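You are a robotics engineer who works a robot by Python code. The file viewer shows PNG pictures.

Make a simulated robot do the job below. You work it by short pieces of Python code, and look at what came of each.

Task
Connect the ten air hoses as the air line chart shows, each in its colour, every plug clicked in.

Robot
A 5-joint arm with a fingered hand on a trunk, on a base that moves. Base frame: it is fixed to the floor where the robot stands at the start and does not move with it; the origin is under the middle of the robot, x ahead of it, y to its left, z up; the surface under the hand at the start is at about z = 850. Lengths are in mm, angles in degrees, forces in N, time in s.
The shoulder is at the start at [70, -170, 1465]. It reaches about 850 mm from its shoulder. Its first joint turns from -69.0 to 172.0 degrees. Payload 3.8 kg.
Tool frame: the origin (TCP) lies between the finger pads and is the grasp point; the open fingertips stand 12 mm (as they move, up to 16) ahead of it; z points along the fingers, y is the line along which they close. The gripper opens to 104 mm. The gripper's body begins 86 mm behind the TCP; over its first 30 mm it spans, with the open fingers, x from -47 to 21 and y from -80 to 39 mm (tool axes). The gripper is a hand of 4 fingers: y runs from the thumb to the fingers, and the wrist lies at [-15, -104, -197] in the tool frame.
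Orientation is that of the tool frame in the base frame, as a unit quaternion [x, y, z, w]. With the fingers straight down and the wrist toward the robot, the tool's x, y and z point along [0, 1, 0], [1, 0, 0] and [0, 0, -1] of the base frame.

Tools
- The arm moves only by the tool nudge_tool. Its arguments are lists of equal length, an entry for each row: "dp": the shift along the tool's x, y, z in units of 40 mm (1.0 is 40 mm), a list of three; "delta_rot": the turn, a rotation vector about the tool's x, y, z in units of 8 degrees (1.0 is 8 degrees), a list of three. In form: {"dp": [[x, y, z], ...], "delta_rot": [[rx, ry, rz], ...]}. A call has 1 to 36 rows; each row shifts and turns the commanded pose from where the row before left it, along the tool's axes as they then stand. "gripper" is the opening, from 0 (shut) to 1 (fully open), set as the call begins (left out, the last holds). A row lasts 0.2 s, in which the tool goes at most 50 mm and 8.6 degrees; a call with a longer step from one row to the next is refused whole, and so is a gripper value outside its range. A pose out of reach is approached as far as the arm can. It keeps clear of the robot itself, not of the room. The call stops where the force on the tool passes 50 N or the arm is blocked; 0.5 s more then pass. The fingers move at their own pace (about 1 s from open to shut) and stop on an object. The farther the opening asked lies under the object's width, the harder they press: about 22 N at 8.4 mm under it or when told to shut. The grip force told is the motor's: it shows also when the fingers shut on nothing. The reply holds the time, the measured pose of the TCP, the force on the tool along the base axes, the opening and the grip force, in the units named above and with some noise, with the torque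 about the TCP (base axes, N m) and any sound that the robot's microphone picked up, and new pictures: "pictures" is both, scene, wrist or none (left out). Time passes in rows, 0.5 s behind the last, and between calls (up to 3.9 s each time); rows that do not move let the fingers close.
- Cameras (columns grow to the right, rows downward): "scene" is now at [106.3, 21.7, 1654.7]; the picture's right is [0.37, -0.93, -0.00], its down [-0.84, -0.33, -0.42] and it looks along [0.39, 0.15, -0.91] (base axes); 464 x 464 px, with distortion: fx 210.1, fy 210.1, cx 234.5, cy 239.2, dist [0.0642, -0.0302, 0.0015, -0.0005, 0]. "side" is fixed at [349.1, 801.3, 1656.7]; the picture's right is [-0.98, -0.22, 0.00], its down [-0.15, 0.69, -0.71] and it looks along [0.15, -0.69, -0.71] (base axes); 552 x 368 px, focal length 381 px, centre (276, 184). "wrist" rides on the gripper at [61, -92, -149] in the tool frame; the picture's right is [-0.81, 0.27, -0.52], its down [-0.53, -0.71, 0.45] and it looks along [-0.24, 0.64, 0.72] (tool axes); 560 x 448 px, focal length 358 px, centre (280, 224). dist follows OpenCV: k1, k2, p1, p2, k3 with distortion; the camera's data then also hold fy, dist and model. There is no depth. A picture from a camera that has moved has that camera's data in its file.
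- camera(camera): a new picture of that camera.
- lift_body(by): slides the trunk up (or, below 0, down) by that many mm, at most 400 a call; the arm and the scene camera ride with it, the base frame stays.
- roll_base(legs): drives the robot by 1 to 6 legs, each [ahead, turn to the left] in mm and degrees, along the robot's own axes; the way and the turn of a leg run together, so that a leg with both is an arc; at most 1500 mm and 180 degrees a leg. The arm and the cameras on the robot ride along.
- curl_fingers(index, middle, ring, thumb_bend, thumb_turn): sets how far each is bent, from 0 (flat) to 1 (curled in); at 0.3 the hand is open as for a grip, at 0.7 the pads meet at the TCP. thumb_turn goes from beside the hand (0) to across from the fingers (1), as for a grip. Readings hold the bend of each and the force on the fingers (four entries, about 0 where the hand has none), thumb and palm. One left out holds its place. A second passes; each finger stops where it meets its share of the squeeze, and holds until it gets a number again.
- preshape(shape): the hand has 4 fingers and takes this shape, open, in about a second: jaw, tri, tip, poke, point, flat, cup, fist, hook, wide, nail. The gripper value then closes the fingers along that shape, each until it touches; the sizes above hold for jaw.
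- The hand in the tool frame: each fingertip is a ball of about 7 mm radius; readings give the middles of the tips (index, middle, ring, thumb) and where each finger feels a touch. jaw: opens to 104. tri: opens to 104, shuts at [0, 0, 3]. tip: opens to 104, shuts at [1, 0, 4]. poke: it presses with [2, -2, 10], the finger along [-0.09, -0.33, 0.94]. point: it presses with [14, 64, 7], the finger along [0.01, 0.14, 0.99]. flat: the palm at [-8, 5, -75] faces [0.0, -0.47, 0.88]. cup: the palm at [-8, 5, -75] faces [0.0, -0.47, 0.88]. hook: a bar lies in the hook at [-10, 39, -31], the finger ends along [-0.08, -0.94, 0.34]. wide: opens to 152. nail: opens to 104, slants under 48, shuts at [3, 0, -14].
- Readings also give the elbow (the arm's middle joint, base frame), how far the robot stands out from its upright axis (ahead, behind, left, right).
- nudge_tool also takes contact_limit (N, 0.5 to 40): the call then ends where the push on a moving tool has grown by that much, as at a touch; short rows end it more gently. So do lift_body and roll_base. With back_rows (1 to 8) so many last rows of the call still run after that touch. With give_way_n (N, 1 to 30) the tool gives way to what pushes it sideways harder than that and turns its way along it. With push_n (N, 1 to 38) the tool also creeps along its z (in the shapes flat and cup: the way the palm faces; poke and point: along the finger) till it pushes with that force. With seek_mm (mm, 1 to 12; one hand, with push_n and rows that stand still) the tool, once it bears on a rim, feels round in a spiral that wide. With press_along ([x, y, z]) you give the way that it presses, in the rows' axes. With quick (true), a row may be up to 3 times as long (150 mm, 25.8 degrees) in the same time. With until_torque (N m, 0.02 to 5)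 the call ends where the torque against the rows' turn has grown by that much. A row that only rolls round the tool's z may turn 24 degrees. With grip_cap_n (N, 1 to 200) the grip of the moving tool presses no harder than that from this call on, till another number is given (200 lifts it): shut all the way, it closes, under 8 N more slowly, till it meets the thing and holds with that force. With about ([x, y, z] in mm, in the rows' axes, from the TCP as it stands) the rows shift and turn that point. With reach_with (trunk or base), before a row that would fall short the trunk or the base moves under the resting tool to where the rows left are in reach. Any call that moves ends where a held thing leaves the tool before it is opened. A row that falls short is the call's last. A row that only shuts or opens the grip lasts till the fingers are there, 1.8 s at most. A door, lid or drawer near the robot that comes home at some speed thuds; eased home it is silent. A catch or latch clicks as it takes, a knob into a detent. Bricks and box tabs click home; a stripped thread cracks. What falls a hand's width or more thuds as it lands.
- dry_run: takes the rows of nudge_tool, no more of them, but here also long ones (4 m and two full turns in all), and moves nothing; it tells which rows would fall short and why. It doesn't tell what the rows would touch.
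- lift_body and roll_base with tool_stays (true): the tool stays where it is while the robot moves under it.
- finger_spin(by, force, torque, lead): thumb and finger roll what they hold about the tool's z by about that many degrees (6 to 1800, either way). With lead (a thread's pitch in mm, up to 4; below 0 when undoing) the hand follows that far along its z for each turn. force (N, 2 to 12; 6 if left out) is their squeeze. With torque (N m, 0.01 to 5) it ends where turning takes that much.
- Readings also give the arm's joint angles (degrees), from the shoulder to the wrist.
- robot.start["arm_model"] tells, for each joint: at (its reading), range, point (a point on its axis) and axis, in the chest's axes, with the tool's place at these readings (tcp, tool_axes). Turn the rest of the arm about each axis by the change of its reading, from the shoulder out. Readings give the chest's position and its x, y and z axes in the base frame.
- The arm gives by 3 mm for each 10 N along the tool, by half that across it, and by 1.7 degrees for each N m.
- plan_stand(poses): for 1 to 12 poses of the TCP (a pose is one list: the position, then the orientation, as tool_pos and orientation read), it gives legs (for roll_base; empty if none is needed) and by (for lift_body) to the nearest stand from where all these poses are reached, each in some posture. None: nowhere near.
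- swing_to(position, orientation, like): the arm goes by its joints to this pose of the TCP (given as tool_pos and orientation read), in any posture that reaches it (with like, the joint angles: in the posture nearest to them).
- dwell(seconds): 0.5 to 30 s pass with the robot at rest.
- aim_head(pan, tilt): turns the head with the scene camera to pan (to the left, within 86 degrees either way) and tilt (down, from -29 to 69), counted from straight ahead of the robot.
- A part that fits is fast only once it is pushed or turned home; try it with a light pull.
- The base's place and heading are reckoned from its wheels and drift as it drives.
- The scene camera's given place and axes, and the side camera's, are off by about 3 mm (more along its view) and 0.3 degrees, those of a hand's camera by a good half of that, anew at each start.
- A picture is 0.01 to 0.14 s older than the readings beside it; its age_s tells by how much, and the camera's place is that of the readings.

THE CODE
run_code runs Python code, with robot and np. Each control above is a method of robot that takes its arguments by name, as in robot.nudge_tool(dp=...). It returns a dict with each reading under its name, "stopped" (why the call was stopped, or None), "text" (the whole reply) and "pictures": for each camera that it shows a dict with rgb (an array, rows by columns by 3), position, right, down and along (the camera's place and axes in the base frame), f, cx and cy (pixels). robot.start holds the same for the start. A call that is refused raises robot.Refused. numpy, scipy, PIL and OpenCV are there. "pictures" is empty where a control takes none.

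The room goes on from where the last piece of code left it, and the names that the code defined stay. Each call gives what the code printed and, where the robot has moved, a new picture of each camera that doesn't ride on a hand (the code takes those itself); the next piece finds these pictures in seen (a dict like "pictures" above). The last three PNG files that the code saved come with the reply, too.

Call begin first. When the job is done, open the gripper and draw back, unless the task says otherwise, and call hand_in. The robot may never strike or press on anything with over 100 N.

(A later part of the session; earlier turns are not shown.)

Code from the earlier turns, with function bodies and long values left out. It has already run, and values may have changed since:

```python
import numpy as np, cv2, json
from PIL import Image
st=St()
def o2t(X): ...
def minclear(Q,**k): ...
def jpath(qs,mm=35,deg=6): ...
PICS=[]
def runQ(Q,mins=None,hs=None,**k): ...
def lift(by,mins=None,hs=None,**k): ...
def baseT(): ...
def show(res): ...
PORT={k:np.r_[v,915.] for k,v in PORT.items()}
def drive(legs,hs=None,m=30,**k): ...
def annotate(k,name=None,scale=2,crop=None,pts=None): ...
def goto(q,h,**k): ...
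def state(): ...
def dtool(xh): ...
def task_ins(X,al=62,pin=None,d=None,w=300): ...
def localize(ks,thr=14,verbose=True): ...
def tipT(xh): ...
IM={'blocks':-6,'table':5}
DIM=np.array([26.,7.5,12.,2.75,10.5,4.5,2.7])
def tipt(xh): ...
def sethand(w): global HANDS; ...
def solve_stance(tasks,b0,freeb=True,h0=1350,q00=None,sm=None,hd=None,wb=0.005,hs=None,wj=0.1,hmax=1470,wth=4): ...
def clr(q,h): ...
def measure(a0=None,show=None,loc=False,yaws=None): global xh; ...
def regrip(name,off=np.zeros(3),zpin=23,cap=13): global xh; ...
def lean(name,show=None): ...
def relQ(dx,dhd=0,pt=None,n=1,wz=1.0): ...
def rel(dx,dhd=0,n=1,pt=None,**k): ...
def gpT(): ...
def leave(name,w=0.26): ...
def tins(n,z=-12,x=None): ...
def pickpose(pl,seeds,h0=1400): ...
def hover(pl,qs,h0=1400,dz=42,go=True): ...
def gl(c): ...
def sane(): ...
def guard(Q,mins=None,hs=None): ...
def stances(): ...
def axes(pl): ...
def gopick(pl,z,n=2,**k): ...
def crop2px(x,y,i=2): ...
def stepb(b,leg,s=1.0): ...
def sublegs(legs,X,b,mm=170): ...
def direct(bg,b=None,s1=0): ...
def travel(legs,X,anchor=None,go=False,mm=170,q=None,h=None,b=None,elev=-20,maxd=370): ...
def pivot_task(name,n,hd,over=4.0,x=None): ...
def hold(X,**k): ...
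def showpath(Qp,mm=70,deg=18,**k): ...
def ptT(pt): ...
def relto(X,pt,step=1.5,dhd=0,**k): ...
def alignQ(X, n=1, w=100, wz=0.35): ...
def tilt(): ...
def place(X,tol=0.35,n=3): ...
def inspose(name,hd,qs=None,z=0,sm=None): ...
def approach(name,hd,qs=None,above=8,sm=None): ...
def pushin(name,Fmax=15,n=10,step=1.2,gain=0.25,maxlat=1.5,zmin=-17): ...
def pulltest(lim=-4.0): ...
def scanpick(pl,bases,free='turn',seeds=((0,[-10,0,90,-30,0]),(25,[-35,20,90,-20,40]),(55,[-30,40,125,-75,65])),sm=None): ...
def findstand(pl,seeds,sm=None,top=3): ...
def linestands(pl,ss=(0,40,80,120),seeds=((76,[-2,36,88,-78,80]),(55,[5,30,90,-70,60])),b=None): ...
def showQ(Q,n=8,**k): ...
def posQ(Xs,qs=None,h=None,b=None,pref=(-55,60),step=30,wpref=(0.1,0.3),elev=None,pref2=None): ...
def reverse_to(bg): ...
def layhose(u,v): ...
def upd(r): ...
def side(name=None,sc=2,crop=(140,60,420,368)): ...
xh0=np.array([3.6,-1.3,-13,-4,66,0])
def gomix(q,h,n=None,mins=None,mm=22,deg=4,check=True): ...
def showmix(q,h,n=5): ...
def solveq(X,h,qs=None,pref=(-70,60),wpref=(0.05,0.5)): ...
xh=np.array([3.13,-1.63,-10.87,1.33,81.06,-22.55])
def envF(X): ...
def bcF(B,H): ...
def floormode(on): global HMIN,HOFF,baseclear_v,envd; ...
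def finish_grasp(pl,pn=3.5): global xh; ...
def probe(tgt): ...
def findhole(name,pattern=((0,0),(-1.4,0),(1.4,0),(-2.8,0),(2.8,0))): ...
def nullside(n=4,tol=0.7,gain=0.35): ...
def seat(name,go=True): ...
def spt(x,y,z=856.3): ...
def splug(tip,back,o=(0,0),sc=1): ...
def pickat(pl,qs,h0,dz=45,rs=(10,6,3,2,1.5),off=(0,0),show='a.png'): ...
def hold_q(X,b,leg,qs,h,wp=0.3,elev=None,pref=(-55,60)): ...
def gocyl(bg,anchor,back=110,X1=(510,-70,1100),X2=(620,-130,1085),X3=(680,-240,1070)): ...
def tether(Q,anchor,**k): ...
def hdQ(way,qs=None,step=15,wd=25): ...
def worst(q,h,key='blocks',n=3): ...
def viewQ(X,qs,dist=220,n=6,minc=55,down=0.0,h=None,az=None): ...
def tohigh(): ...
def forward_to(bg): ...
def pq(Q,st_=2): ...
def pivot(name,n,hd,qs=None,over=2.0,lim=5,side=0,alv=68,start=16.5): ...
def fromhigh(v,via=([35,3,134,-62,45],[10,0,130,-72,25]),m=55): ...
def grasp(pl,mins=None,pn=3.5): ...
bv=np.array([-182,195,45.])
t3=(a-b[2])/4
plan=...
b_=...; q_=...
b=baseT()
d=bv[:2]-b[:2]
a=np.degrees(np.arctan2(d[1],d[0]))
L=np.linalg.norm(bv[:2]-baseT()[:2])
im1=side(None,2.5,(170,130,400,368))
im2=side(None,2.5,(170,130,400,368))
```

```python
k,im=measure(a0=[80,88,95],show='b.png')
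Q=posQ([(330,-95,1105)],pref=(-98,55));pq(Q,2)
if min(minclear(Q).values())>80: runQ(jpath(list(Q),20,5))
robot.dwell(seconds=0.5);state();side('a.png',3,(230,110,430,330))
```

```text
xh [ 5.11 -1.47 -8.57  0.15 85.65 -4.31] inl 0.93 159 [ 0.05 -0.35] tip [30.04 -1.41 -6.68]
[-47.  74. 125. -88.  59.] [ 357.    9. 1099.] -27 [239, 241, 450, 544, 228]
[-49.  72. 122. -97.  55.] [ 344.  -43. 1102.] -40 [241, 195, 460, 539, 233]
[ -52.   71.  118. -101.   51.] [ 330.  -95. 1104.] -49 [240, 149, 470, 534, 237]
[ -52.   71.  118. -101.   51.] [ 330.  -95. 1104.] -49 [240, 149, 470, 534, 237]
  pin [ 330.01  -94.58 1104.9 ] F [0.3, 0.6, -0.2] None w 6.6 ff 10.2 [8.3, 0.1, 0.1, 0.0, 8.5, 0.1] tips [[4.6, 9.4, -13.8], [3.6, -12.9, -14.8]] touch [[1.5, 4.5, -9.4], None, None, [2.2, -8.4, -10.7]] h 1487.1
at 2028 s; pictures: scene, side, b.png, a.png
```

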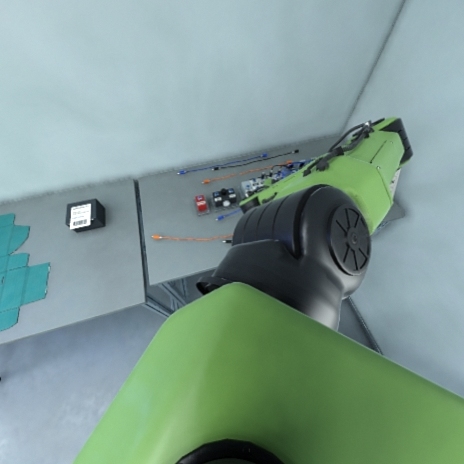

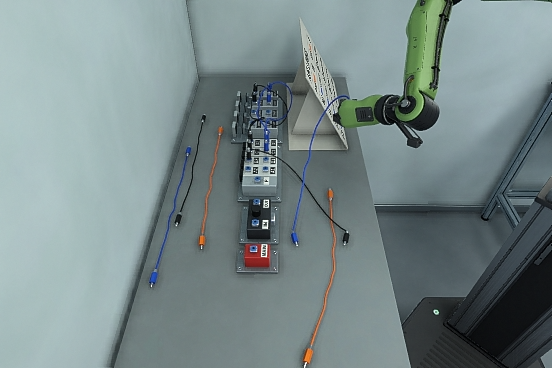

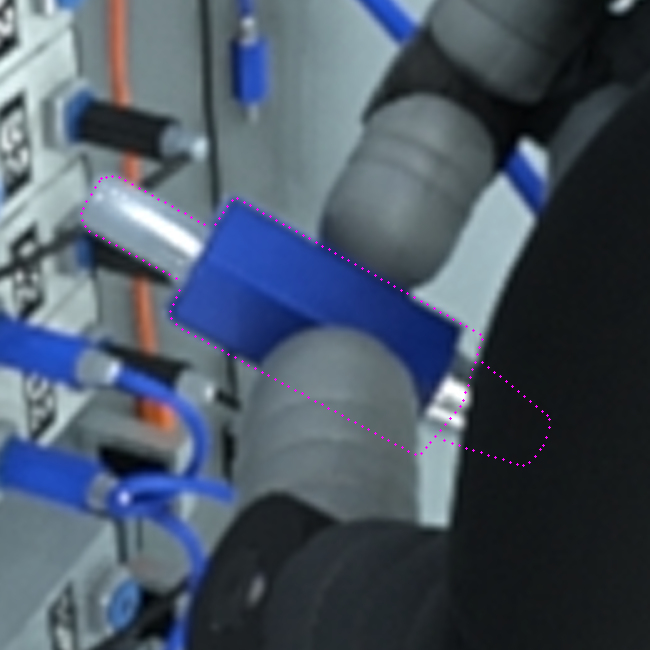

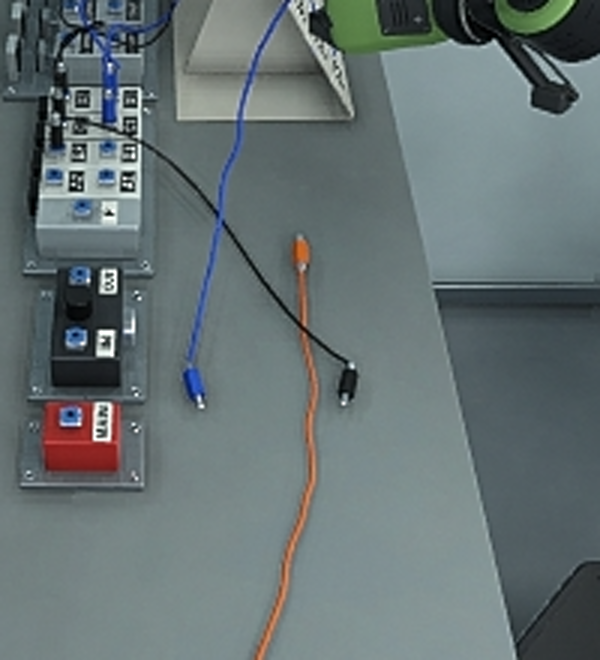

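```python
Q=posQ([(265,-85,1095)],pref=(-102,52));pq(Q,2)
if min(minclear(Q).values())>80: runQ(jpath(list(Q),20,5))
robot.dwell(seconds=0.5);state();side('a.png',3,(230,110,430,330))
res=solve_stance([tins('B1'),pivot_task('A1',(0,1),-44,x=xh0)],baseT(),False,1230,[[-26,75,83,-75,38]]*2,hd=[-44]*2,hmax=1450,sm={'blocks':6,'chart':45});show(res)
o=res[1][1];showmix(o['q'],o['h']+60,8)
```

```text
[ -52.   71.  118. -101.   51.] [ 330.  -95. 1105.] -49 [241, 150, 471, 534, 237]
[ -54.   68.  124. -103.   47.] [ 287.  -88. 1098.] -50 [228, 172, 510, 526, 257]
[ -55.   66.  127. -104.   47.] [ 265.  -85. 1094.] -51 [224, 184, 529, 522, 270]
  pin [ 265.86  -85.75 1093.73] F [-0.3, -0.3, -0.1] None w 6.6 ff 9.7 [8.3, 0.0, 0.1, 0.1, 8.2, 0.0] tips [[4.6, 9.4, -13.8], [3.6, -12.9, -14.8]] touch [[0.7, 4.8, -8.8], None, None, [1.8, -7.5, -10.7]] h 1487.1
base [-182.65  194.65   45.24] cost 0.1 [158.8  594.65 373.2  638.86 385.  ]
    q [-29.  76.  85. -76.  46.] h 1239 err 0.3 hd -44 [50, 122, 255, 567, 6]
    q [-23.  75.  89. -81.  35.] h 1224 err 0.0 hd -44 [54, 149, 255, 573, 12]
[ -56.   66.  126. -104.   47.] 1487 [ 266.  -86. 1094.] -51 [224, 183, 529, 522, 270]
[ -52.   68.  122. -101.   46.] 1461 [ 303.  -83. 1068.] -49 [200, 162, 494, 529, 226]
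[-48.  69. 117. -99.  44.] 1436 [ 341.  -82. 1047.] -48 [180, 150, 459, 536, 185]
[-43.  70. 112. -96.  43.] 1411 [ 378.  -81. 1029.] -46 [164, 145, 424, 542, 148]
[-39.  71. 108. -93.  41.] 1386 [ 415.  -82. 1014.] -45 [152, 145, 388, 549, 117]
[-35.  72. 103. -90.  40.] 1360 [ 450.  -85. 1004.] -45 [143, 147, 352, 555, 95]
[-31.  73.  98. -87.  38.] 1335 [484. -89. 996.] -44 [131, 154, 318, 561, 80]
[-27.  74.  93. -84.  37.] 1310 [516. -95. 991.] -44 [121, 164, 287, 567, 73]
[-23.  75.  89. -81.  35.] 1284 [ 545. -104.  989.] -44 [114, 175, 257, 572, 53]
at 2031 s; pictures: scene, side, a.png
```

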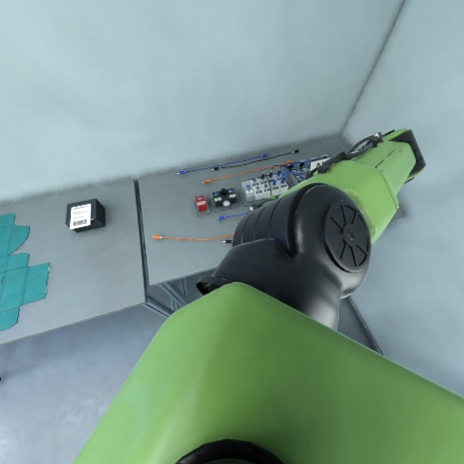

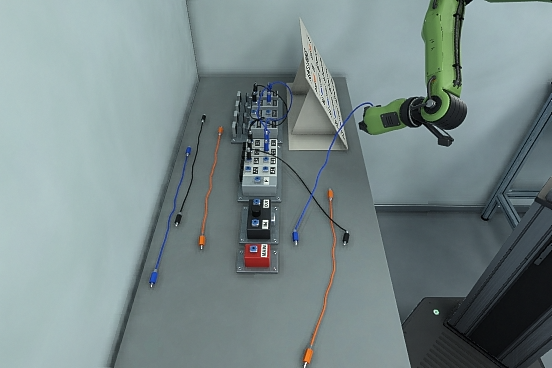

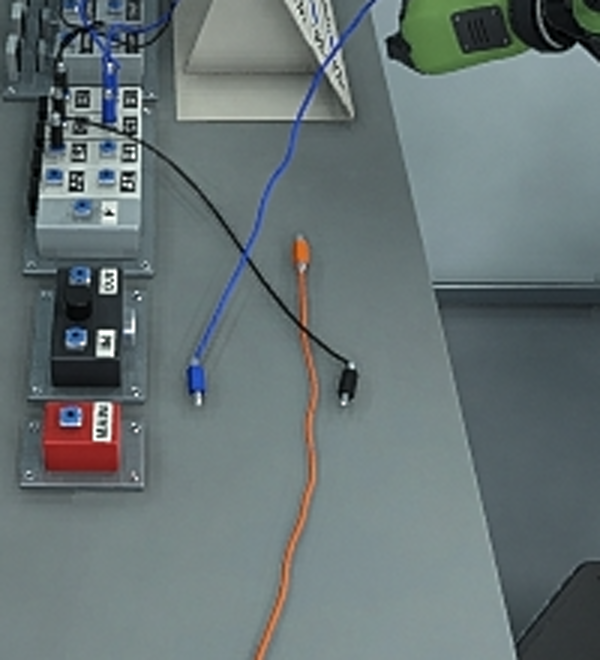

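```python
Q=posQ([(265,-100,1135)],pref=(-106,30),step=15);pq(Q,2)
if min(minclear(Q).values())>80: runQ(jpath(list(Q),15,5))
robot.dwell(seconds=0.5);state();side('a.png',3,(230,110,430,330))
```

```text
[ -56.   66.  126. -104.   47.] [ 266.  -86. 1094.] -51 [224, 183, 529, 522, 270]
[ -57.   69.  128. -108.   28.] [ 266.  -95. 1120.] -51 [236, 185, 534, 524, 284]
[ -61.   72.  130. -108.   21.] [ 266. -100. 1133.] -49 [242, 186, 540, 527, 293]
  pin [ 266.61  -99.09 1132.84] F [1.7, 0.9, -0.2] None w 7.0 ff 9.6 [8.7, 0.0, 0.0, 0.0, 8.7, 0.1] tips [[4.6, 9.4, -13.8], [3.3, -12.9, -14.8]] touch [[0.8, 5.2, -8.7], None, None, [4.4, -7.8, -9.8]] h 1487.1
at 2033 s; pictures: scene, side, a.png
```

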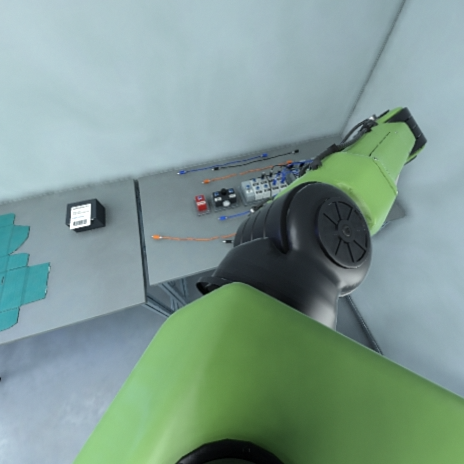

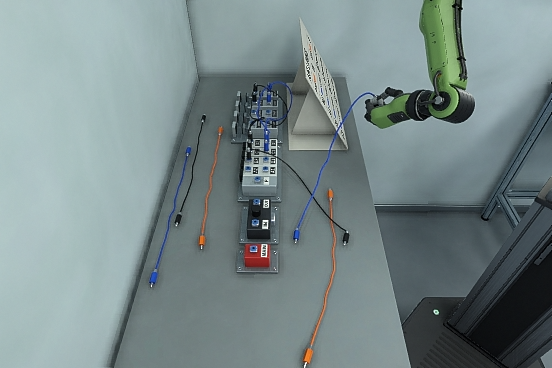

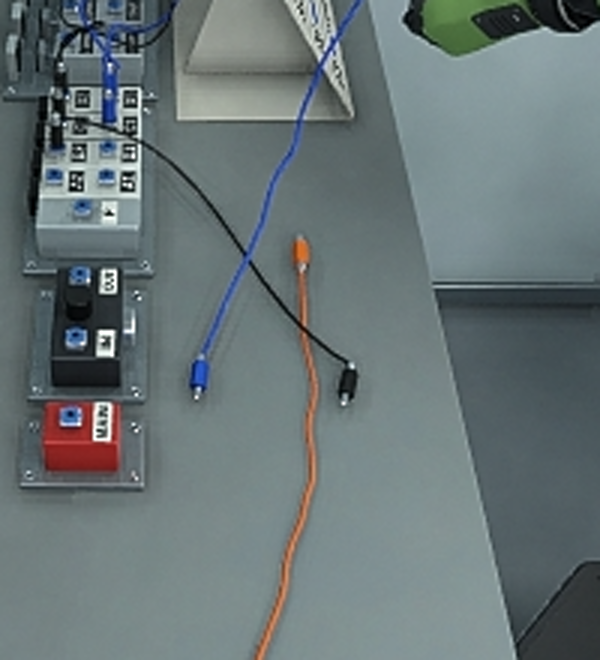

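```python
drive([[0.,-6.]]);side('a.png',3,(230,110,430,330));runQ(jpath(list(Q[::-1]),20,5));drive([[0.,float(45.3-baseT()[2])]])
res=solve_stance([pivot_task('A1',(0,1),-44,x=xh0)],baseT(),False,1230,[[-26,75,83,-75,38]],hd=[-44],hmax=1450,sm={'blocks':6,'chart':45});show(res);o=res[1][0]
```

```text
t 2034.7 stop None | T [ 236.3 -159.6 1133. ] q [ -61.1   72.4  129.9 -107.8   21.2] h 1487.0 F [0.3, -0.7, -0.1] w 7.1 ff 10.1 
   base [-178.53  197.78   39.54]
t 2038.3 stop None | T [ 266.59 -101.09 1089.6 ] q [ -55.3   66.2  126.3 -104.    46.7] h 1487.5 F [-0.3, -1.1, 0.7] w 6.6 ff 10.1 
   base [-180.71  192.38   45.14]
base [-180.71  192.38   45.14] cost 0.0 [158.68 592.38 371.47 636.08 385.  ]
    q [-23.  75.  89. -82.  35.] h 1223 err 0.0 hd -44 [54, 149, 255, 570, 12]
at 2039 s; pictures: scene, side, a.png
```

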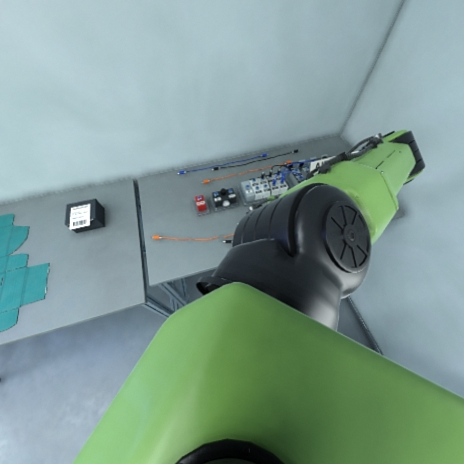

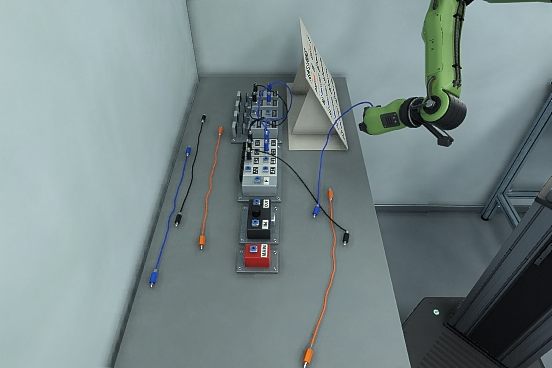

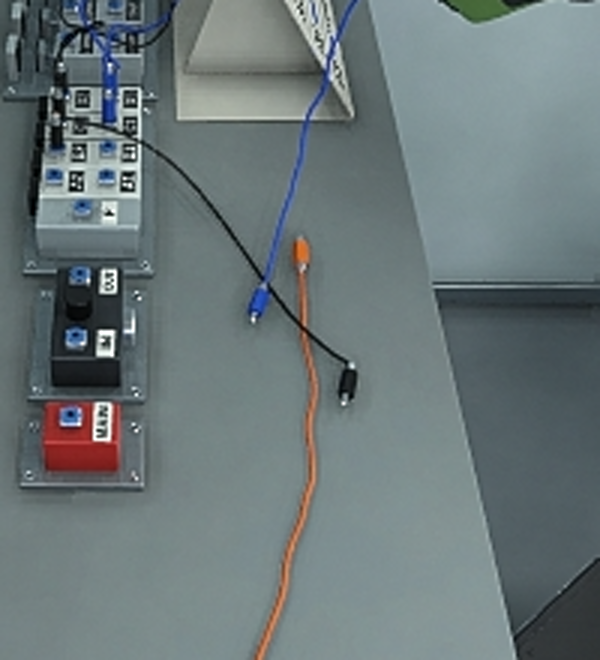

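```python
gomix(o['q'],o['h']+60,n=7)
k,im=measure(a0=[80,88]);localize([k]);annotate(k,'b.png',2);side('a.png',3,(230,100,430,300));print(baseT());state()
```

```text
xh [ 4.79 -1.33 -5.54  2.   82.59  6.9 ] inl 0.73 153 [0.05 0.6 ] tip [29.57 -0.46 -2.32]
localize n 2 shift [-1.93  2.95  0.17 -0.4 ] rms 0.05 dz -0.7
[-183.39  193.27   45.3 ]
  pin [ 542.35 -100.01  987.68] F [-0.2, -0.1, 0.8] [-0.61, 0.1, -0.07] w 6.5 ff 9.7 [8.8, 0.0, 0.0, 0.1, 8.2, 0.1] tips [[5.1, 9.2, -13.8], [4.3, -13.1, -15.3]] touch [[4.2, 5.6, -9.7], None, None, [3.6, -7.8, -11.6]] h 1284.7
at 2054 s; pictures: scene, side, b.png, a.png
```

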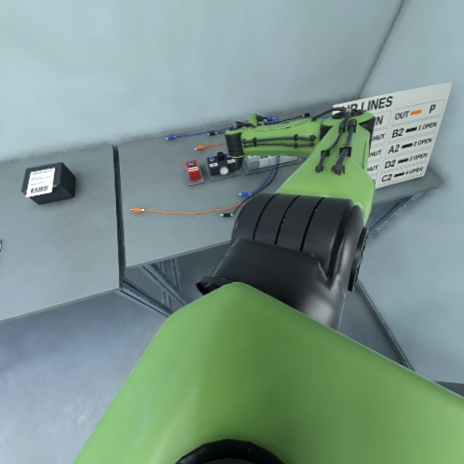

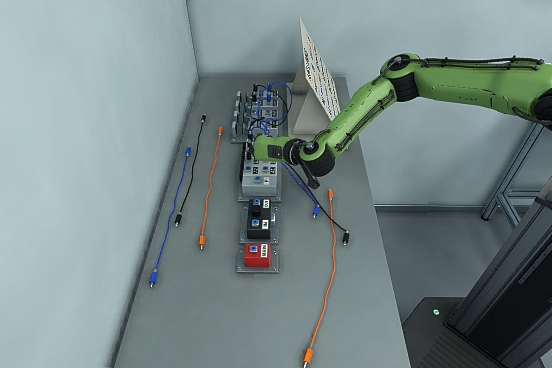

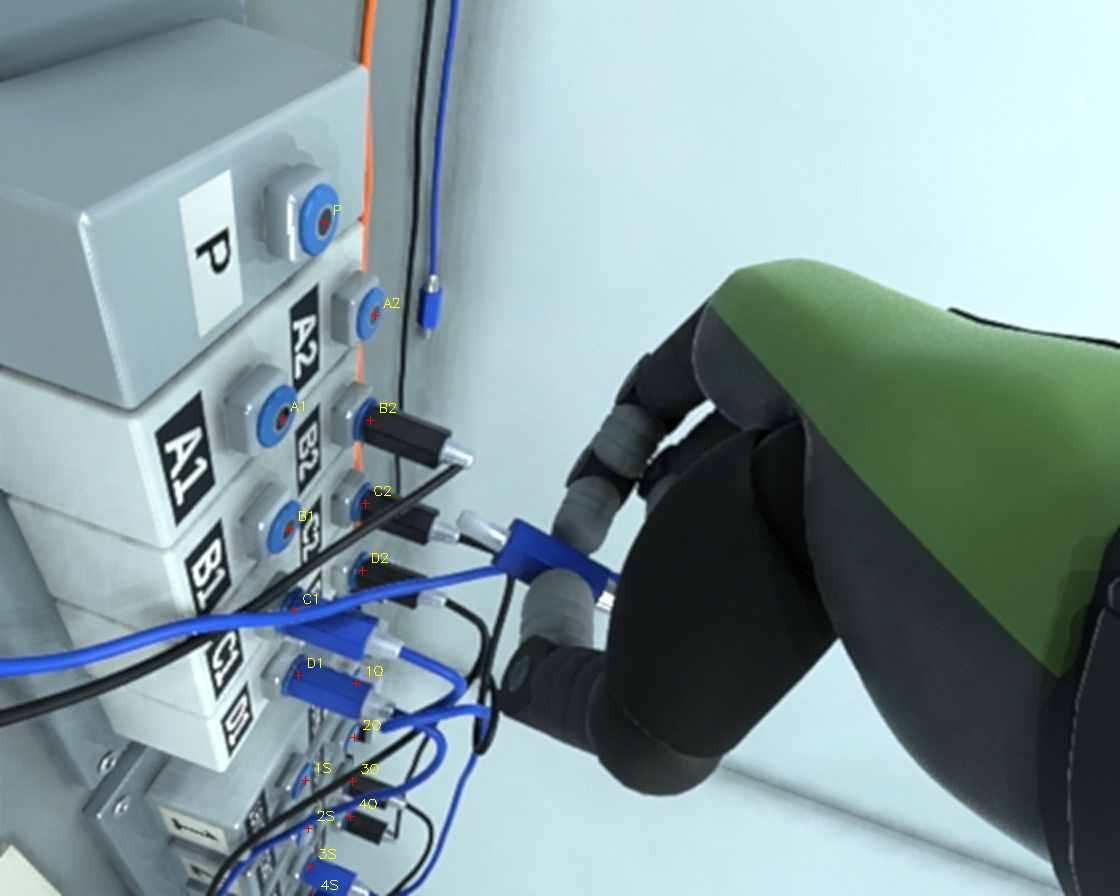

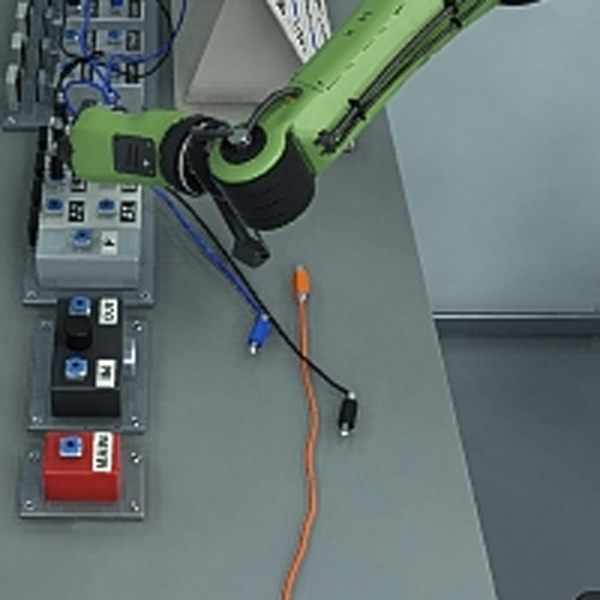

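```python
print(DIM)
k,im=measure(a0=[75,82,88],show='b.png');state()
```

```text
[26.    7.5  12.    2.75 10.5   4.5   2.7 ]
  xh [ 6.58 -1.24 -6.81  1.98 77.69 12.43] inl 0.66 163 [ 0.01 -0.01] tip [31.   -0.38 -1.49]
  pin [542.13 -99.9  987.84] F [0.5, 0.5, 0.0] [0.11, 0.54, 0.15] w 6.5 ff 10.1 [8.8, 0.0, 0.0, 0.1, 8.2, 0.0] tips [[5.1, 9.2, -13.8], [4.3, -13.1, -15.3]] touch [[3.9, 4.7, -9.5], None, None, [2.9, -8.1, -13.1]] h 1284.6
at 2055 s; pictures: scene, side, b.png
```

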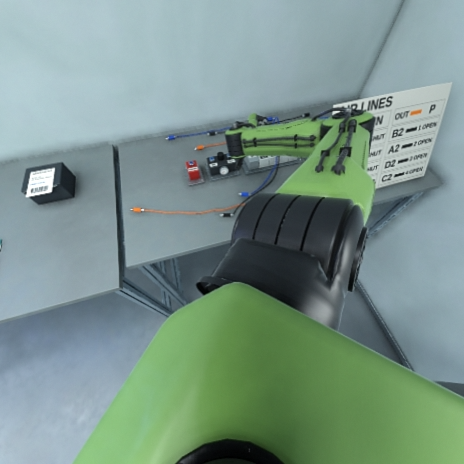

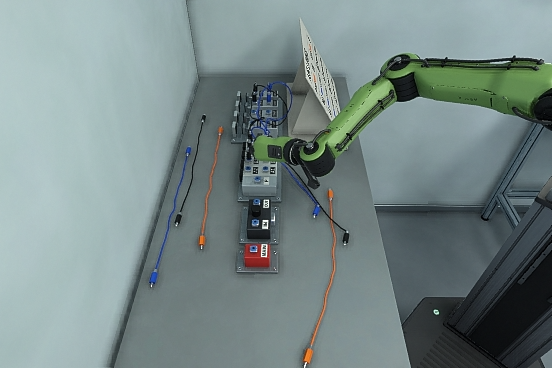

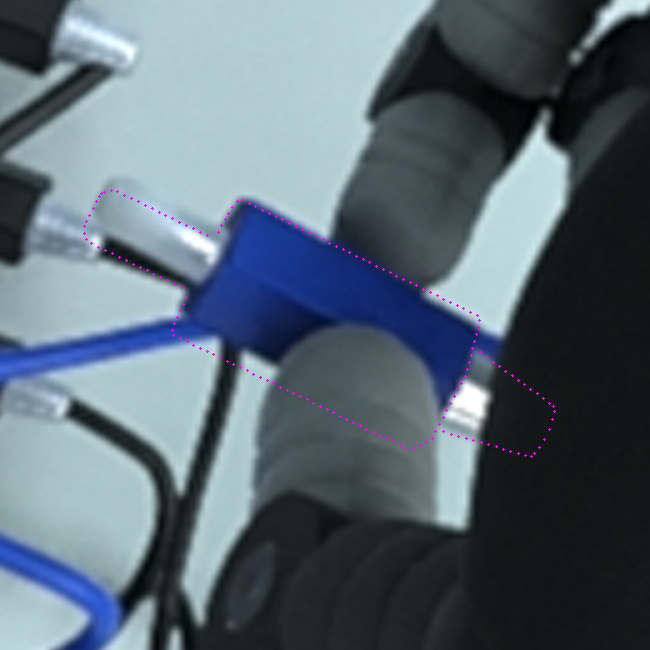

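```python
xh[4]=80;xh[:3]=[5.8,-1.3,-7.3]
for hd in (-44,-50,-56):
    o=inspose('B1',hd);print(worst(o['q'],o['h']-12),clr(o['q'],o['h']-12))
```

```text
inspose [-33.  83.  89. -84.  37.] 1203 0.0 -44 {'table': 37, 'chart': 134, 'back': 257, 'right': 572, 'blocks': 15}
[(2, 7.9, [582.0, -98.0, 926.0], 9.5), (7, 8.3, [564.0, -58.0, 932.0], 14.0), (0, 8.4, [554.0, -125.0, 926.0], 7.5)] {'table': 25, 'chart': 127, 'back': 261, 'right': 573, 'blocks': 8}
inspose [-24.  80.  88. -89.  29.] 1181 0.0 -50 {'table': 37, 'chart': 136, 'back': 254, 'right': 574, 'blocks': 12}
[(2, 7.2, [585.0, -103.0, 926.0], 9.5), (0, 8.4, [555.0, -126.0, 926.0], 7.5), (7, 8.5, [572.0, -60.0, 932.0], 14.0)] {'table': 25, 'chart': 130, 'back': 258, 'right': 576, 'blocks': 7}
inspose [-16.  78.  86. -94.  22.] 1153 0.0 -56 {'table': 37, 'chart': 139, 'back': 251, 'right': 581, 'blocks': 8}
[(0, 8.4, [556.0, -127.0, 926.0], 7.5), (2, 8.6, [588.0, -107.0, 926.0], 9.5), (3, 8.8, [584.0, -87.0, 929.0], 10.5)] {'table': 25, 'chart': 133, 'back': 255, 'right': 582, 'blocks': 8}
at 2055 s; pictures: none, as the robot has not moved
```

```python
def wray(k,uv):
    p=PICS[k];d=p['along']+np.array(p['right'])*(uv[0]-p['cx'])/p['f']+np.array(p['down'])*(uv[1]-p['cy'])/p['f'];return o2t(p['position']),st.TR@d
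def sray(u,v):
    a=spt(u,v,850) ;b=spt(u,v,1000);return np.r_[a[:2],850],np.r_[b[:2],1000]
def hose3(k,W,S):
    S=np.array(S,float);S=np.vstack([S[i]+(S[i+1]-S[i])*t for i in range(len(S)-1) for t in np.linspace(0,1,12)]);R_=[sray(*s) for s in S]
    for uv in W:
        o,d=wray(k,uv);best=None
        for a,b in R_:
            e=b-a;M=np.c_[d,-e];t=np.linalg.lstsq(M,a-o,rcond=None)[0];g=np.linalg.norm(M@t-(a-o))
            if best is None or g<best[0]: best=(g,o+d*t[0])
        print(uv,round(best[0],1),best[1].round())
try: hose3(k-1,np.array([(460,468),(400,510),(340,548),(280,585),(220,622),(160,655),(80,690),(0,715)])/2,np.array([(57,118),(65,120),(90,122),(110,128),(135,138),(160,152),(185,178),(210,205)])/3+[230,110])
except Exception as e: print(repr(e))
```

```text
[230. 234.] 0.0 [ 592. -135.  943.]
[200. 255.] 0.0 [ 578. -149.  929.]
[170. 274.] 0.1 [464. -12. 966.]
[140.  292.5] 0.1 [468. -27. 958.]
[110. 311.] 0.2 [471. -45. 948.]
[ 80.  327.5] 0.1 [478. -78. 929.]
[ 40. 345.] 0.1 [ 507. -189.  863.]
[  0.  357.5] 0.1 [ 486. -160.  866.]
at 2055 s; pictures: none, as the robot has not moved
```

```python
for uv in np.array([(400,510),(340,548),(310,566),(280,585),(250,604),(220,622)])/2:
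    o,d=wray(k-1,uv);print('w',(o+d*(546-o[0])/d[0]).round())
for z in (915,925,935,945):
    P_=np.array([spt(*(np.array(s)/3+[230,110]),z) for s in [(90,122),(110,128),(135,138)]]);print('s',z,np.interp(546,P_[::-1,0],P_[::-1,1]).round())
print(spt(230+107/3,110+147/3,909.5),PORT['B1'])
```

```text
w [ 546. -109.  941.]
w [ 546. -133.  925.]
w [ 546. -147.  915.]
w [ 546. -163.  905.]
w [ 546. -180.  894.]
w [ 546. -199.  881.]
s 915 -156.0
s 925 -144.0
s 935 -133.0
s 945 -121.0
[ 547.81 -133.    909.5 ] [ 545.94 -132.94  909.47]
at 2055 s; pictures: none, as the robot has not moved
```

```python
res=solve_stance([task_ins(np.array([546,-104,915.]),d=dtool(xh),pin=tipt(xh))],baseT(),False,1220,[st.q],hd=[-46],sm={'blocks':8,'chart':40},hmax=1465);show(res);o=res[1][0]
goto(o['q'],o['h']+22,mm=15,deg=3,marg={'blocks':12,'chart':22},mins={'blocks':3})
k,im=measure(a0=[74,80,86],show='a.png');annotate(k,'b.png',3,(150,170,380,400));state();print(tipT(xh)-PORT['B1'],tilt())
```

```text
base [-183.39  193.27   45.3 ] cost 0.0 [160.24 593.27 373.81 638.61 385.  ]
    q [-25.  81.  93. -90.  29.] h 1177 err 0.0 hd -46 [42, 153, 256, 575, 26]
Traceback (most recent call last):
  File "code304", line 2, in <module>
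    goto(o['q'],o['h']+22,mm=15,deg=3,marg={'blocks':12,'chart':22},mins={'blocks':3})
    ~~~~^^^^^^^^^^^^^^^^^^^^^^^^^^^^^^^^^^^^^^^^^^^^^^^^^^^^^^^^^^^^^^^^^^^^^^^^^^^^^^
  File "code45", line 5, in goto
    goq(q,**k)
    ~~~^^^^^^^
  File "code15", line 45, in goq
    return runQ(jpath(plan(qg,marg=marg,hs=hs,extra=extra),mm,deg),mins=mins,hs=hs,**k)
                      ~~~~^^^^^^^^^^^^^^^^^^^^^^^^^^^^^^^^
TypeError: 'list' object is not callable
at 2055 s; pictures: none, as the robot has not moved
```

```python
import linecache,ast
defs={}
for i in range(1,400):
    s_=''.join(linecache.getlines(f'code{i}'))
    if not s_: continue
    try: T_=ast.parse(s_)
    except Exception: continue
    for n_ in T_.body:
        if isinstance(n_,ast.FunctionDef): defs[n_.name]=(i,ast.get_source_segment(s_,n_))
bad=[n_ for n_ in defs if not callable(globals().get(n_))];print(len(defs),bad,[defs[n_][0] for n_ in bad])
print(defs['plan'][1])
```

```text
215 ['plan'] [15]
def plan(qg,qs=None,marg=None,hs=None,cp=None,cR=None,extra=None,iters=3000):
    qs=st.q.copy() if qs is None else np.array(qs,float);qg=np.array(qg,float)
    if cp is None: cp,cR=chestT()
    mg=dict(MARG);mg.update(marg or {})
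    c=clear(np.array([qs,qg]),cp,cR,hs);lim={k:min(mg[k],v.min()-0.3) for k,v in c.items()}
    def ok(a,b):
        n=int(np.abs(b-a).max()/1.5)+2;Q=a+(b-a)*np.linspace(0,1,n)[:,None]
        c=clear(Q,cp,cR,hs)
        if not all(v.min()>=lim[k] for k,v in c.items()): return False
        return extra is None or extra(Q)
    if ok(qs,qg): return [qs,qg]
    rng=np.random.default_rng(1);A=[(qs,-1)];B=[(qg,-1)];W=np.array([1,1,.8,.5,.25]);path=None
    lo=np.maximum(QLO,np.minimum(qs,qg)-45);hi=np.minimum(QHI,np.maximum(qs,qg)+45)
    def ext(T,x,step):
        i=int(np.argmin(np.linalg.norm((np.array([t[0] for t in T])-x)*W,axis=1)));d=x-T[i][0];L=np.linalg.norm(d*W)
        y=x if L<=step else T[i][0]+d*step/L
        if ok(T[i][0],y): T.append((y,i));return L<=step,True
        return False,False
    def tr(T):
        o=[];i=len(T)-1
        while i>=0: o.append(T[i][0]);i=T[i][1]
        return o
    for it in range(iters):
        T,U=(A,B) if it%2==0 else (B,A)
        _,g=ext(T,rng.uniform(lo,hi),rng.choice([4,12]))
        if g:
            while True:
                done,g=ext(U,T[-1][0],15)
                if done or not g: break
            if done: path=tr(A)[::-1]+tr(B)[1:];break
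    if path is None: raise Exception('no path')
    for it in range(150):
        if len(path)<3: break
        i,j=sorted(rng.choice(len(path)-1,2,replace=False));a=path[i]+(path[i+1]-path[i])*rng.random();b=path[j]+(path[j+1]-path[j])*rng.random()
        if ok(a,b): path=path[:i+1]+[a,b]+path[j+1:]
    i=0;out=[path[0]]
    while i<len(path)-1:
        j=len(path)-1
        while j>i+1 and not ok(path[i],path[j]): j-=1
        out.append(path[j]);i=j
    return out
at 2055 s; pictures: none, as the robot has not moved
```

```python
exec(defs['plan'][1])
gomix(o['q'],o['h']+22,n=3,mins={'blocks':10,'table':30,'chart':30},mm=15,deg=3)
k,im=measure(a0=[74,80,86],show='a.png');annotate(k,'b.png',3,(150,170,380,400));state();print(tipT(xh)-PORT['B1'],tilt())
```

```text
xh [ 6.91 -1.01 -7.55  3.89 79.75 -0.72] inl 0.82 171 [ 0.02 -0.23] tip [31.45  0.68 -3.11]
  pin [541.96 -97.   965.03] F [0.5, 0.0, 0.2] [-0.07, 0.19, -0.01] w 6.5 ff 10.0 [8.7, 0.1, 0.0, 0.0, 8.2, 0.1] tips [[5.1, 9.2, -13.8], [4.3, -13.1, -15.3]] touch [[3.7, 4.8, -9.2], None, None, [3.9, -7.8, -10.2]] h 1201.4
[-3.61 30.47 25.2 ] 2.053357207454149
at 2061 s; pictures: scene, side, a.png, b.png
```

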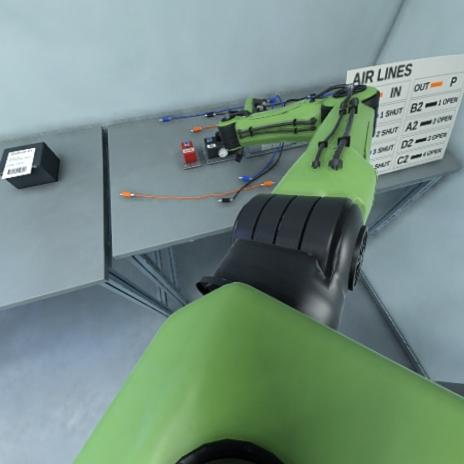

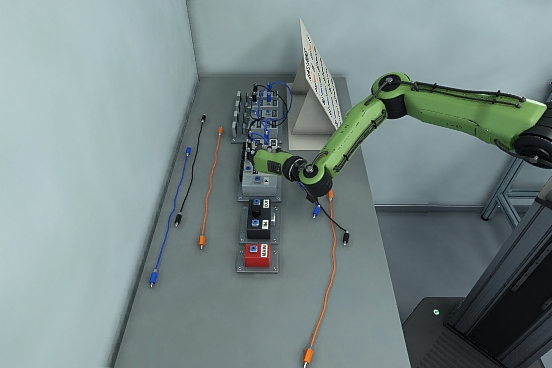

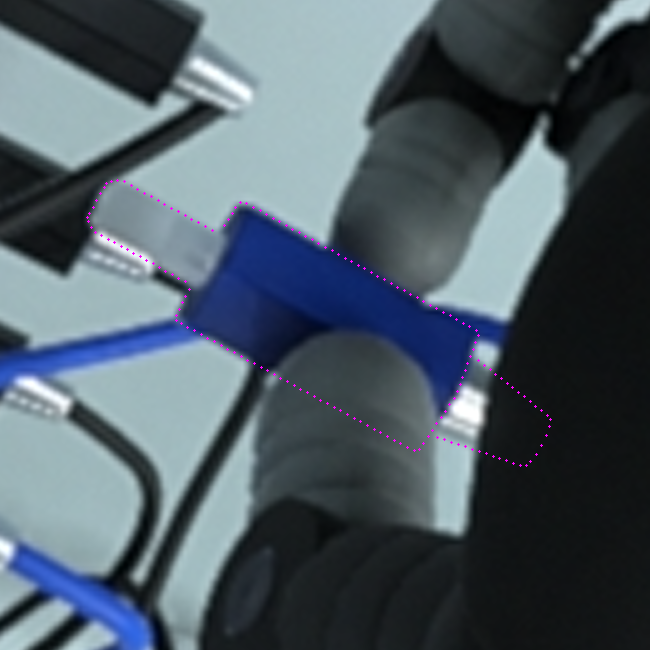

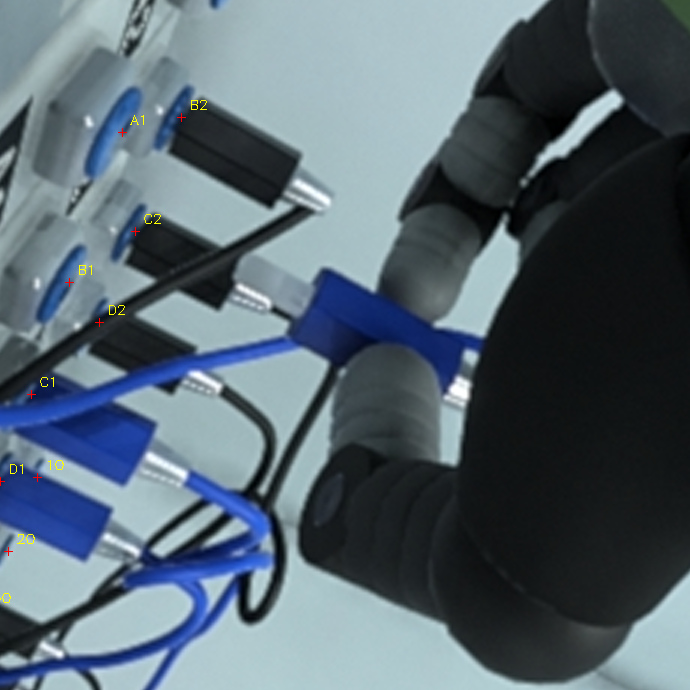

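```python
def tri2(k1,W1,k2,W2,us):
    def dense(W): W=np.array(W,float);return np.vstack([W[i]+(W[i+1]-W[i])*t for i in range(len(W)-1) for t in np.linspace(0,1,25)])
    R1=[wray(k1,uv) for uv in dense(W1)];R2=[wray(k2,uv) for uv in dense(W2)]
    for u in us:
        A=np.array([o+d*(u-o[0])/d[0] for o,d in R1]);B=np.array([o+d*(u-o[0])/d[0] for o,d in R2]);D=np.linalg.norm(A[:,None]-B[None],axis=-1);i,j=np.unravel_index(D.argmin(),D.shape);print(u,A[i].round(),D[i,j].round(1))
k1=[i for i in range(len(PICS)) if PICS[i]['epoch']==st.epoch];print(k1,k)
tri2(k1[0],np.array([(460,468),(400,510),(340,548),(280,585),(220,622),(160,655),(80,690),(0,715)])/2,k,np.array([(310,210),(240,243),(170,280),(110,312),(50,355),(0,388)])/3+[150,170],[580,565,546,535])
```

```text
[207, 208, 209] 209
580 [ 580. -150.  929.] 0.1
565 [ 565. -154.  920.] 0.3
546 [ 546. -151.  913.] 0.1
535 [ 535. -149.  909.] 0.3
at 2061 s; pictures: none, as the robot has not moved
```

```python
approach('B1',-46)
ok,tgt=findhole('B1');print(ok);state();k,im=measure(show='a.png');annotate(k,'b.png',3,(150,170,380,400))
```

```text
inspose [-29.  80.  88. -84.  32.] 1203 0.0 -46 {'table': 42, 'chart': 135, 'back': 256, 'right': 571, 'blocks': 14}
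  xh [ 7.29 -1.27 -8.18  1.98 83.59 -2.18] inl 0.89 169 [ 0.01 -0.19] tip [32.11 -0.41 -5.39]
  rings 6 [-0.64 -0.08  0.  ]
  xh [ 7.06 -1.4  -7.92  1.44 83.46 -3.53] inl 0.84 146 [ 0.01 -0.27] tip [31.89 -0.77 -5.08]
  rings 5 [-0.17 -0.36  0.  ]
 try 0 0 resid [-0.27 -0.07] z -4.13 True
True
  pin [ 547.56 -127.51  935.48] F [0.2, 0.6, -0.2] None w 6.3 ff 9.8 [8.8, 0.0, 0.1, 0.0, 8.2, 0.0] tips [[5.1, 9.2, -13.8], [2.9, -12.9, -15.1]] touch [[4.0, 4.9, -9.0], None, None, [3.1, -8.1, -11.4]] h 1202.8
  xh [ 5.95 -1.55 -7.34 -0.79 86.76  3.99] inl 0.79 160 [-0.01 -0.2 ] tip [30.91 -1.9  -5.93]
at 2070 s; pictures: scene, side, a.png, b.png
```

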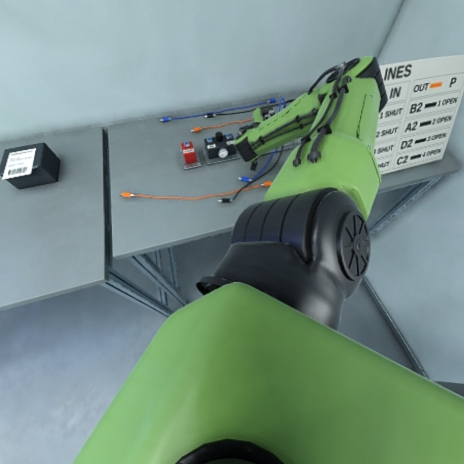

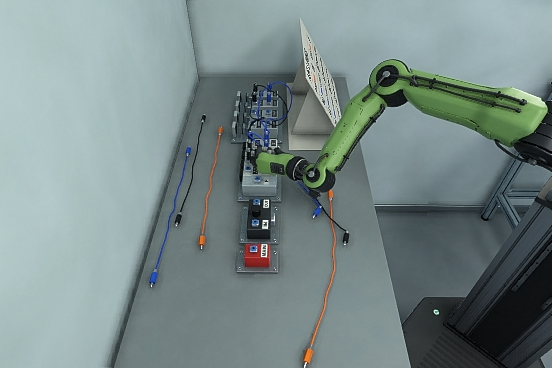

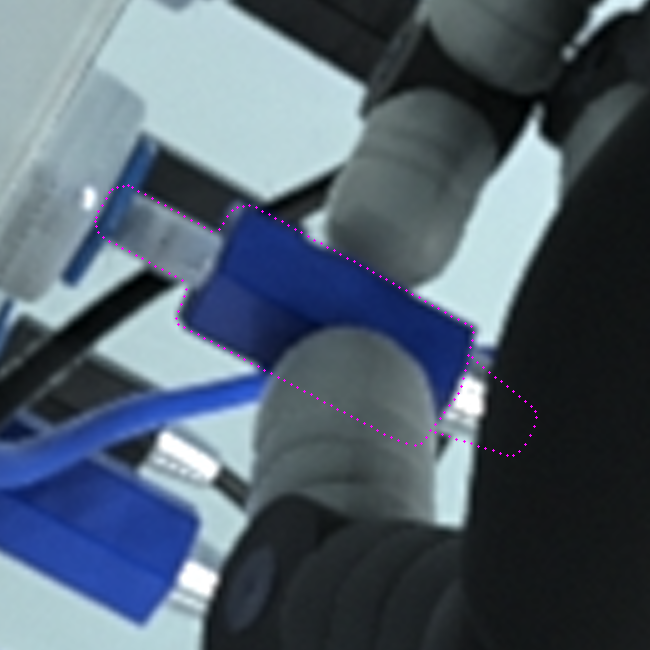

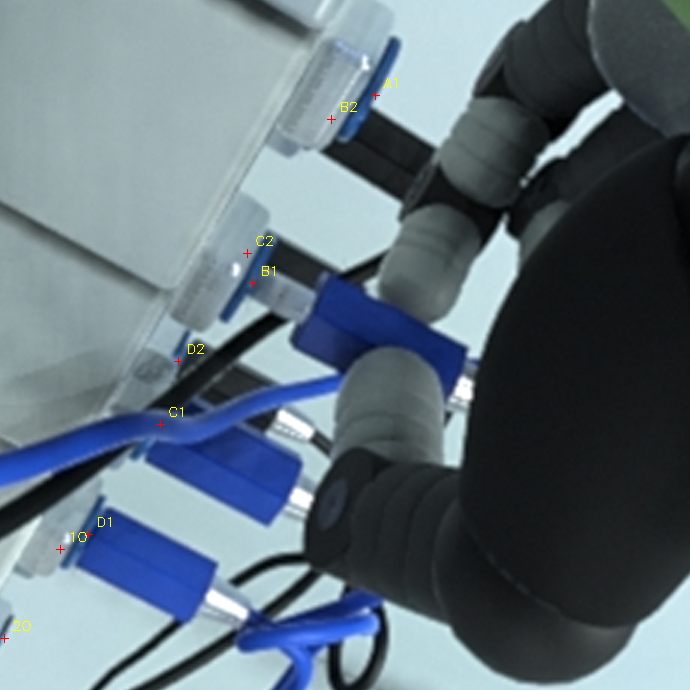

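```python
print(seat('B1'))
```

```text
[-0.1  -0.51 -3.48] [ 2.29 -0.43  2.37] [15.2, 12.6] 5.4 [10.2, 3.9, -8.2] [4.4, -7.7, -9.9] 
   [ 1.05 -0.18 -4.17] [ 1.11 -0.35  3.28] [14.2, 13.2] 5.3 [9.2, 3.8, -7.6] [4.8, -8.1, -9.5] 
   [ 0.8  -0.28 -6.19] [-1.58  0.24  3.5 ] [10.9, 14.3] 6.0 [1.8, 3.7, -9.3] [4.2, -8.6, -9.7] 
   [ 0.72 -0.   -6.27] [-1.33  0.37  4.61] [10.9, 13.6] 5.8 [3.0, 4.1, -8.9] [3.6, -9.0, -10.3] 
   [-0.67  0.54 -7.4 ] [-0.81 -0.    5.35] [12.3, 14.2] 6.0 [0.9, 3.6, -9.0] [2.9, -8.9, -9.5] 
   [-0.27  0.81 -7.55] [-1.57  0.14  6.54] [12.1, 14.1] 6.1 [1.8, 3.8, -8.8] [2.9, -9.0, -10.0] 
  null [ 0.31 -0.44  2.61] [ 544.91 -125.23  927.47]
   [ -1.86   1.58 -10.91] [-0.15  0.24  4.43] [16.3, 16.5] 5.8 [1.6, 4.1, -9.4] [1.3, -9.1, -9.1] 
   [-1.96  2.82 -9.61] [0.15 0.11 6.98] [16.3, 16.7] 5.8 [1.3, 4.1, -8.8] [0.9, -8.9, -8.9] 
   [ -0.41   1.82 -10.49] [-0.68 -0.28  9.56] [16.3, 17.5] 5.8 [0.9, 3.7, -9.6] [3.2, -9.2, -9.2] 
   [ -1.02   1.57 -13.28] [2.26 0.47 6.89] [19.4, 15.5] 6.0 [9.5, 4.6, -7.5] [3.2, -7.9, -8.5] 
   [ -2.13   1.47 -14.97] [-0.07  0.2   4.46] [16.0, 17.5] 6.1 [6.2, 5.1, -9.6] [1.2, -7.9, -9.5] 
   [ -1.17   1.47 -13.4 ] [ 0.71 -0.18  7.66] [16.0, 16.8] 6.1 [5.0, 5.5, -9.2] [2.5, -8.2, -8.7] 
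   [ -1.53   1.18 -14.75] [0.91 0.04 8.91] [15.6, 15.9] 6.1 [5.1, 5.8, -8.8] [3.0, -8.2, -9.0] 
   [ -0.41   2.07 -16.49] [-1.04  0.38  8.75] [15.2, 17.5] 6.1 [5.5, 5.0, -9.1] [3.9, -8.2, -10.1] snap
  pull [-1.97  0.7  -5.22] rose 1.6 [15.3, 17.1] 5.7
  left [-0.43 -0.13 -0.05]
True
at 2108 s; pictures: scene, side, a.png, b.png
```

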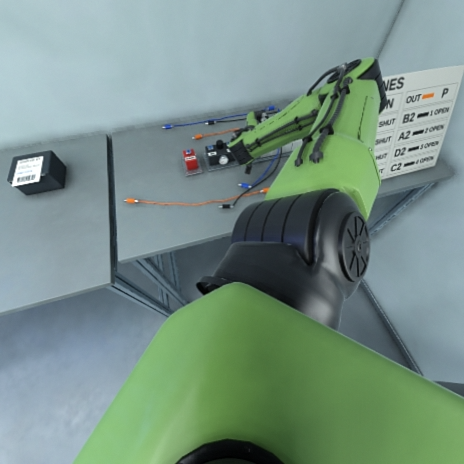

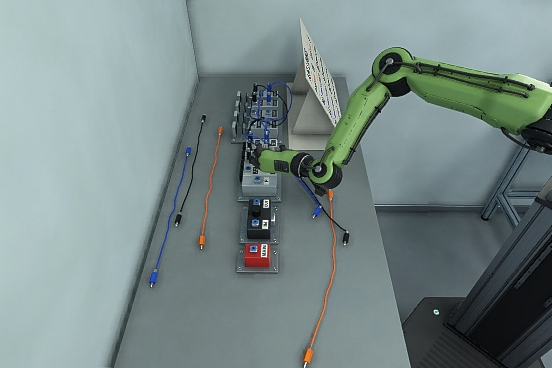

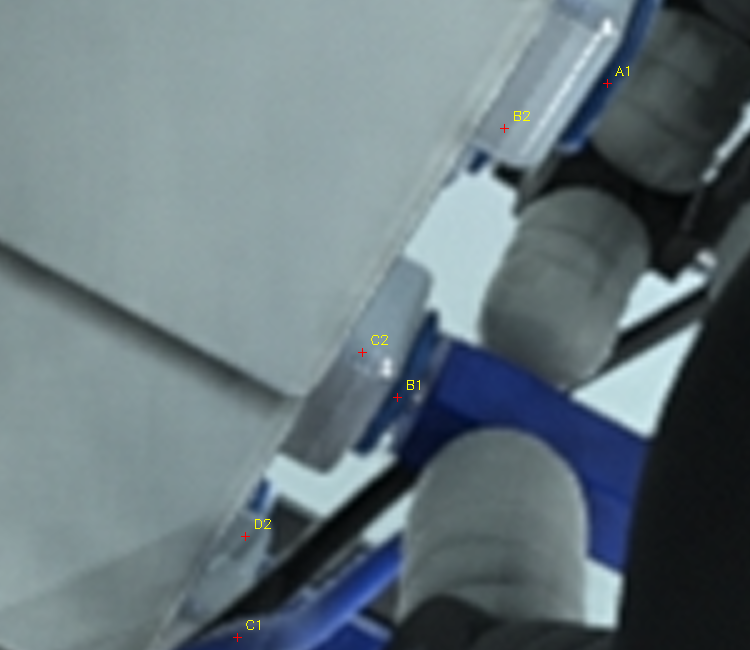

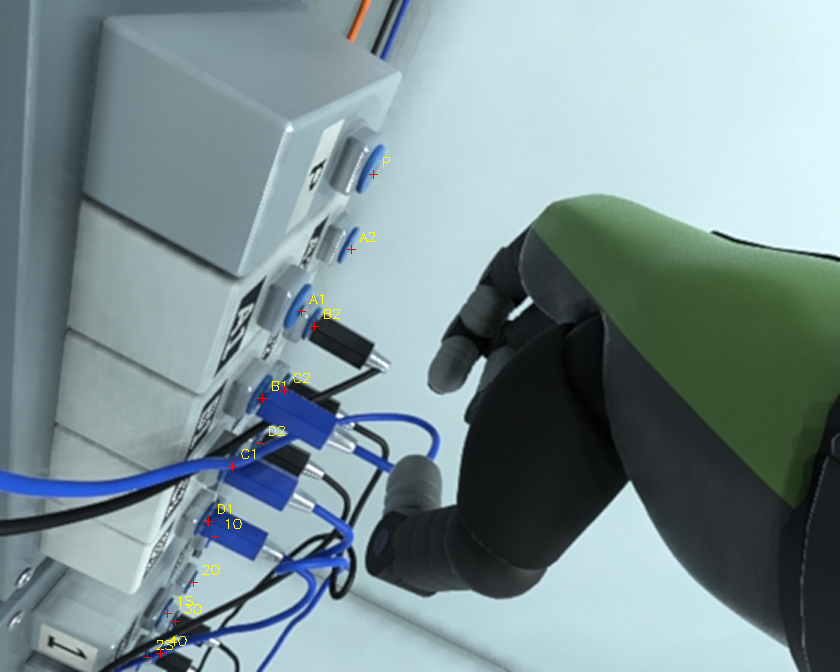

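```python
lift(70,mins=IM);gomix([-40,66,118,-75,55],1485,n=4)
side('a.png',4,(225,100,385,280));sethand(10)
for nm in ('1S',):
  for b0,hd,q0 in [((67,84,38),-100,[-10,55,50,-95,55]),((120,100,38),-120,[0,50,35,-98,57]),((170,150,36),-135,[8,48,25,-100,57]),((-100,150,45),-70,[-15,70,60,-80,45]),((170,200,33),-150,[16,48,10,-102,56])]:
    res=solve_stance([tins(nm)],b0,True,1380,[q0],hd=[hd],hmax=1450,sm={'blocks':6,'chart':42});show(res)
```

```text
base [82.9  95.21 45.75] cost 21.5 [ 35.03 495.21 106.62 403.92 385.  ]
    q [  2.  44.  27. -97.  62.] h 1439 err 1.8 hd -120 [52, 64, 142, 380, 4]
base [ 56.13 112.8   43.95] cost 1.0 [ 34.98 512.8  137.06 428.92 385.  ]
    q [   5.   49.   29. -102.   57.] h 1390 err 0.2 hd -123 [50, 65, 136, 379, 6]
base [120.63  75.24  40.59] cost 1.3 [ 35.15 475.24  79.51 364.59 385.  ]
    q [  10.   41.   22. -104.   66.] h 1441 err 0.4 hd -134 [50, 66, 109, 374, 6]
base [-81.6  174.1   45.61] cost 44.8 [ 90.44 574.1  271.4  558.01 385.  ]
    q [-24.  62.  56. -73.  51.] h 1338 err 6.6 hd -73 [56, 42, 237, 408, -1]
base [136.48  68.47  36.66] cost 3.6 [ 35.09 468.47  71.96 348.23 385.  ]
    q [  22.   42.   10. -107.   68.] h 1419 err 0.4 hd -149 [50, 66, 82, 369, 6]
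at 2121 s; pictures: scene, side, a.png
```

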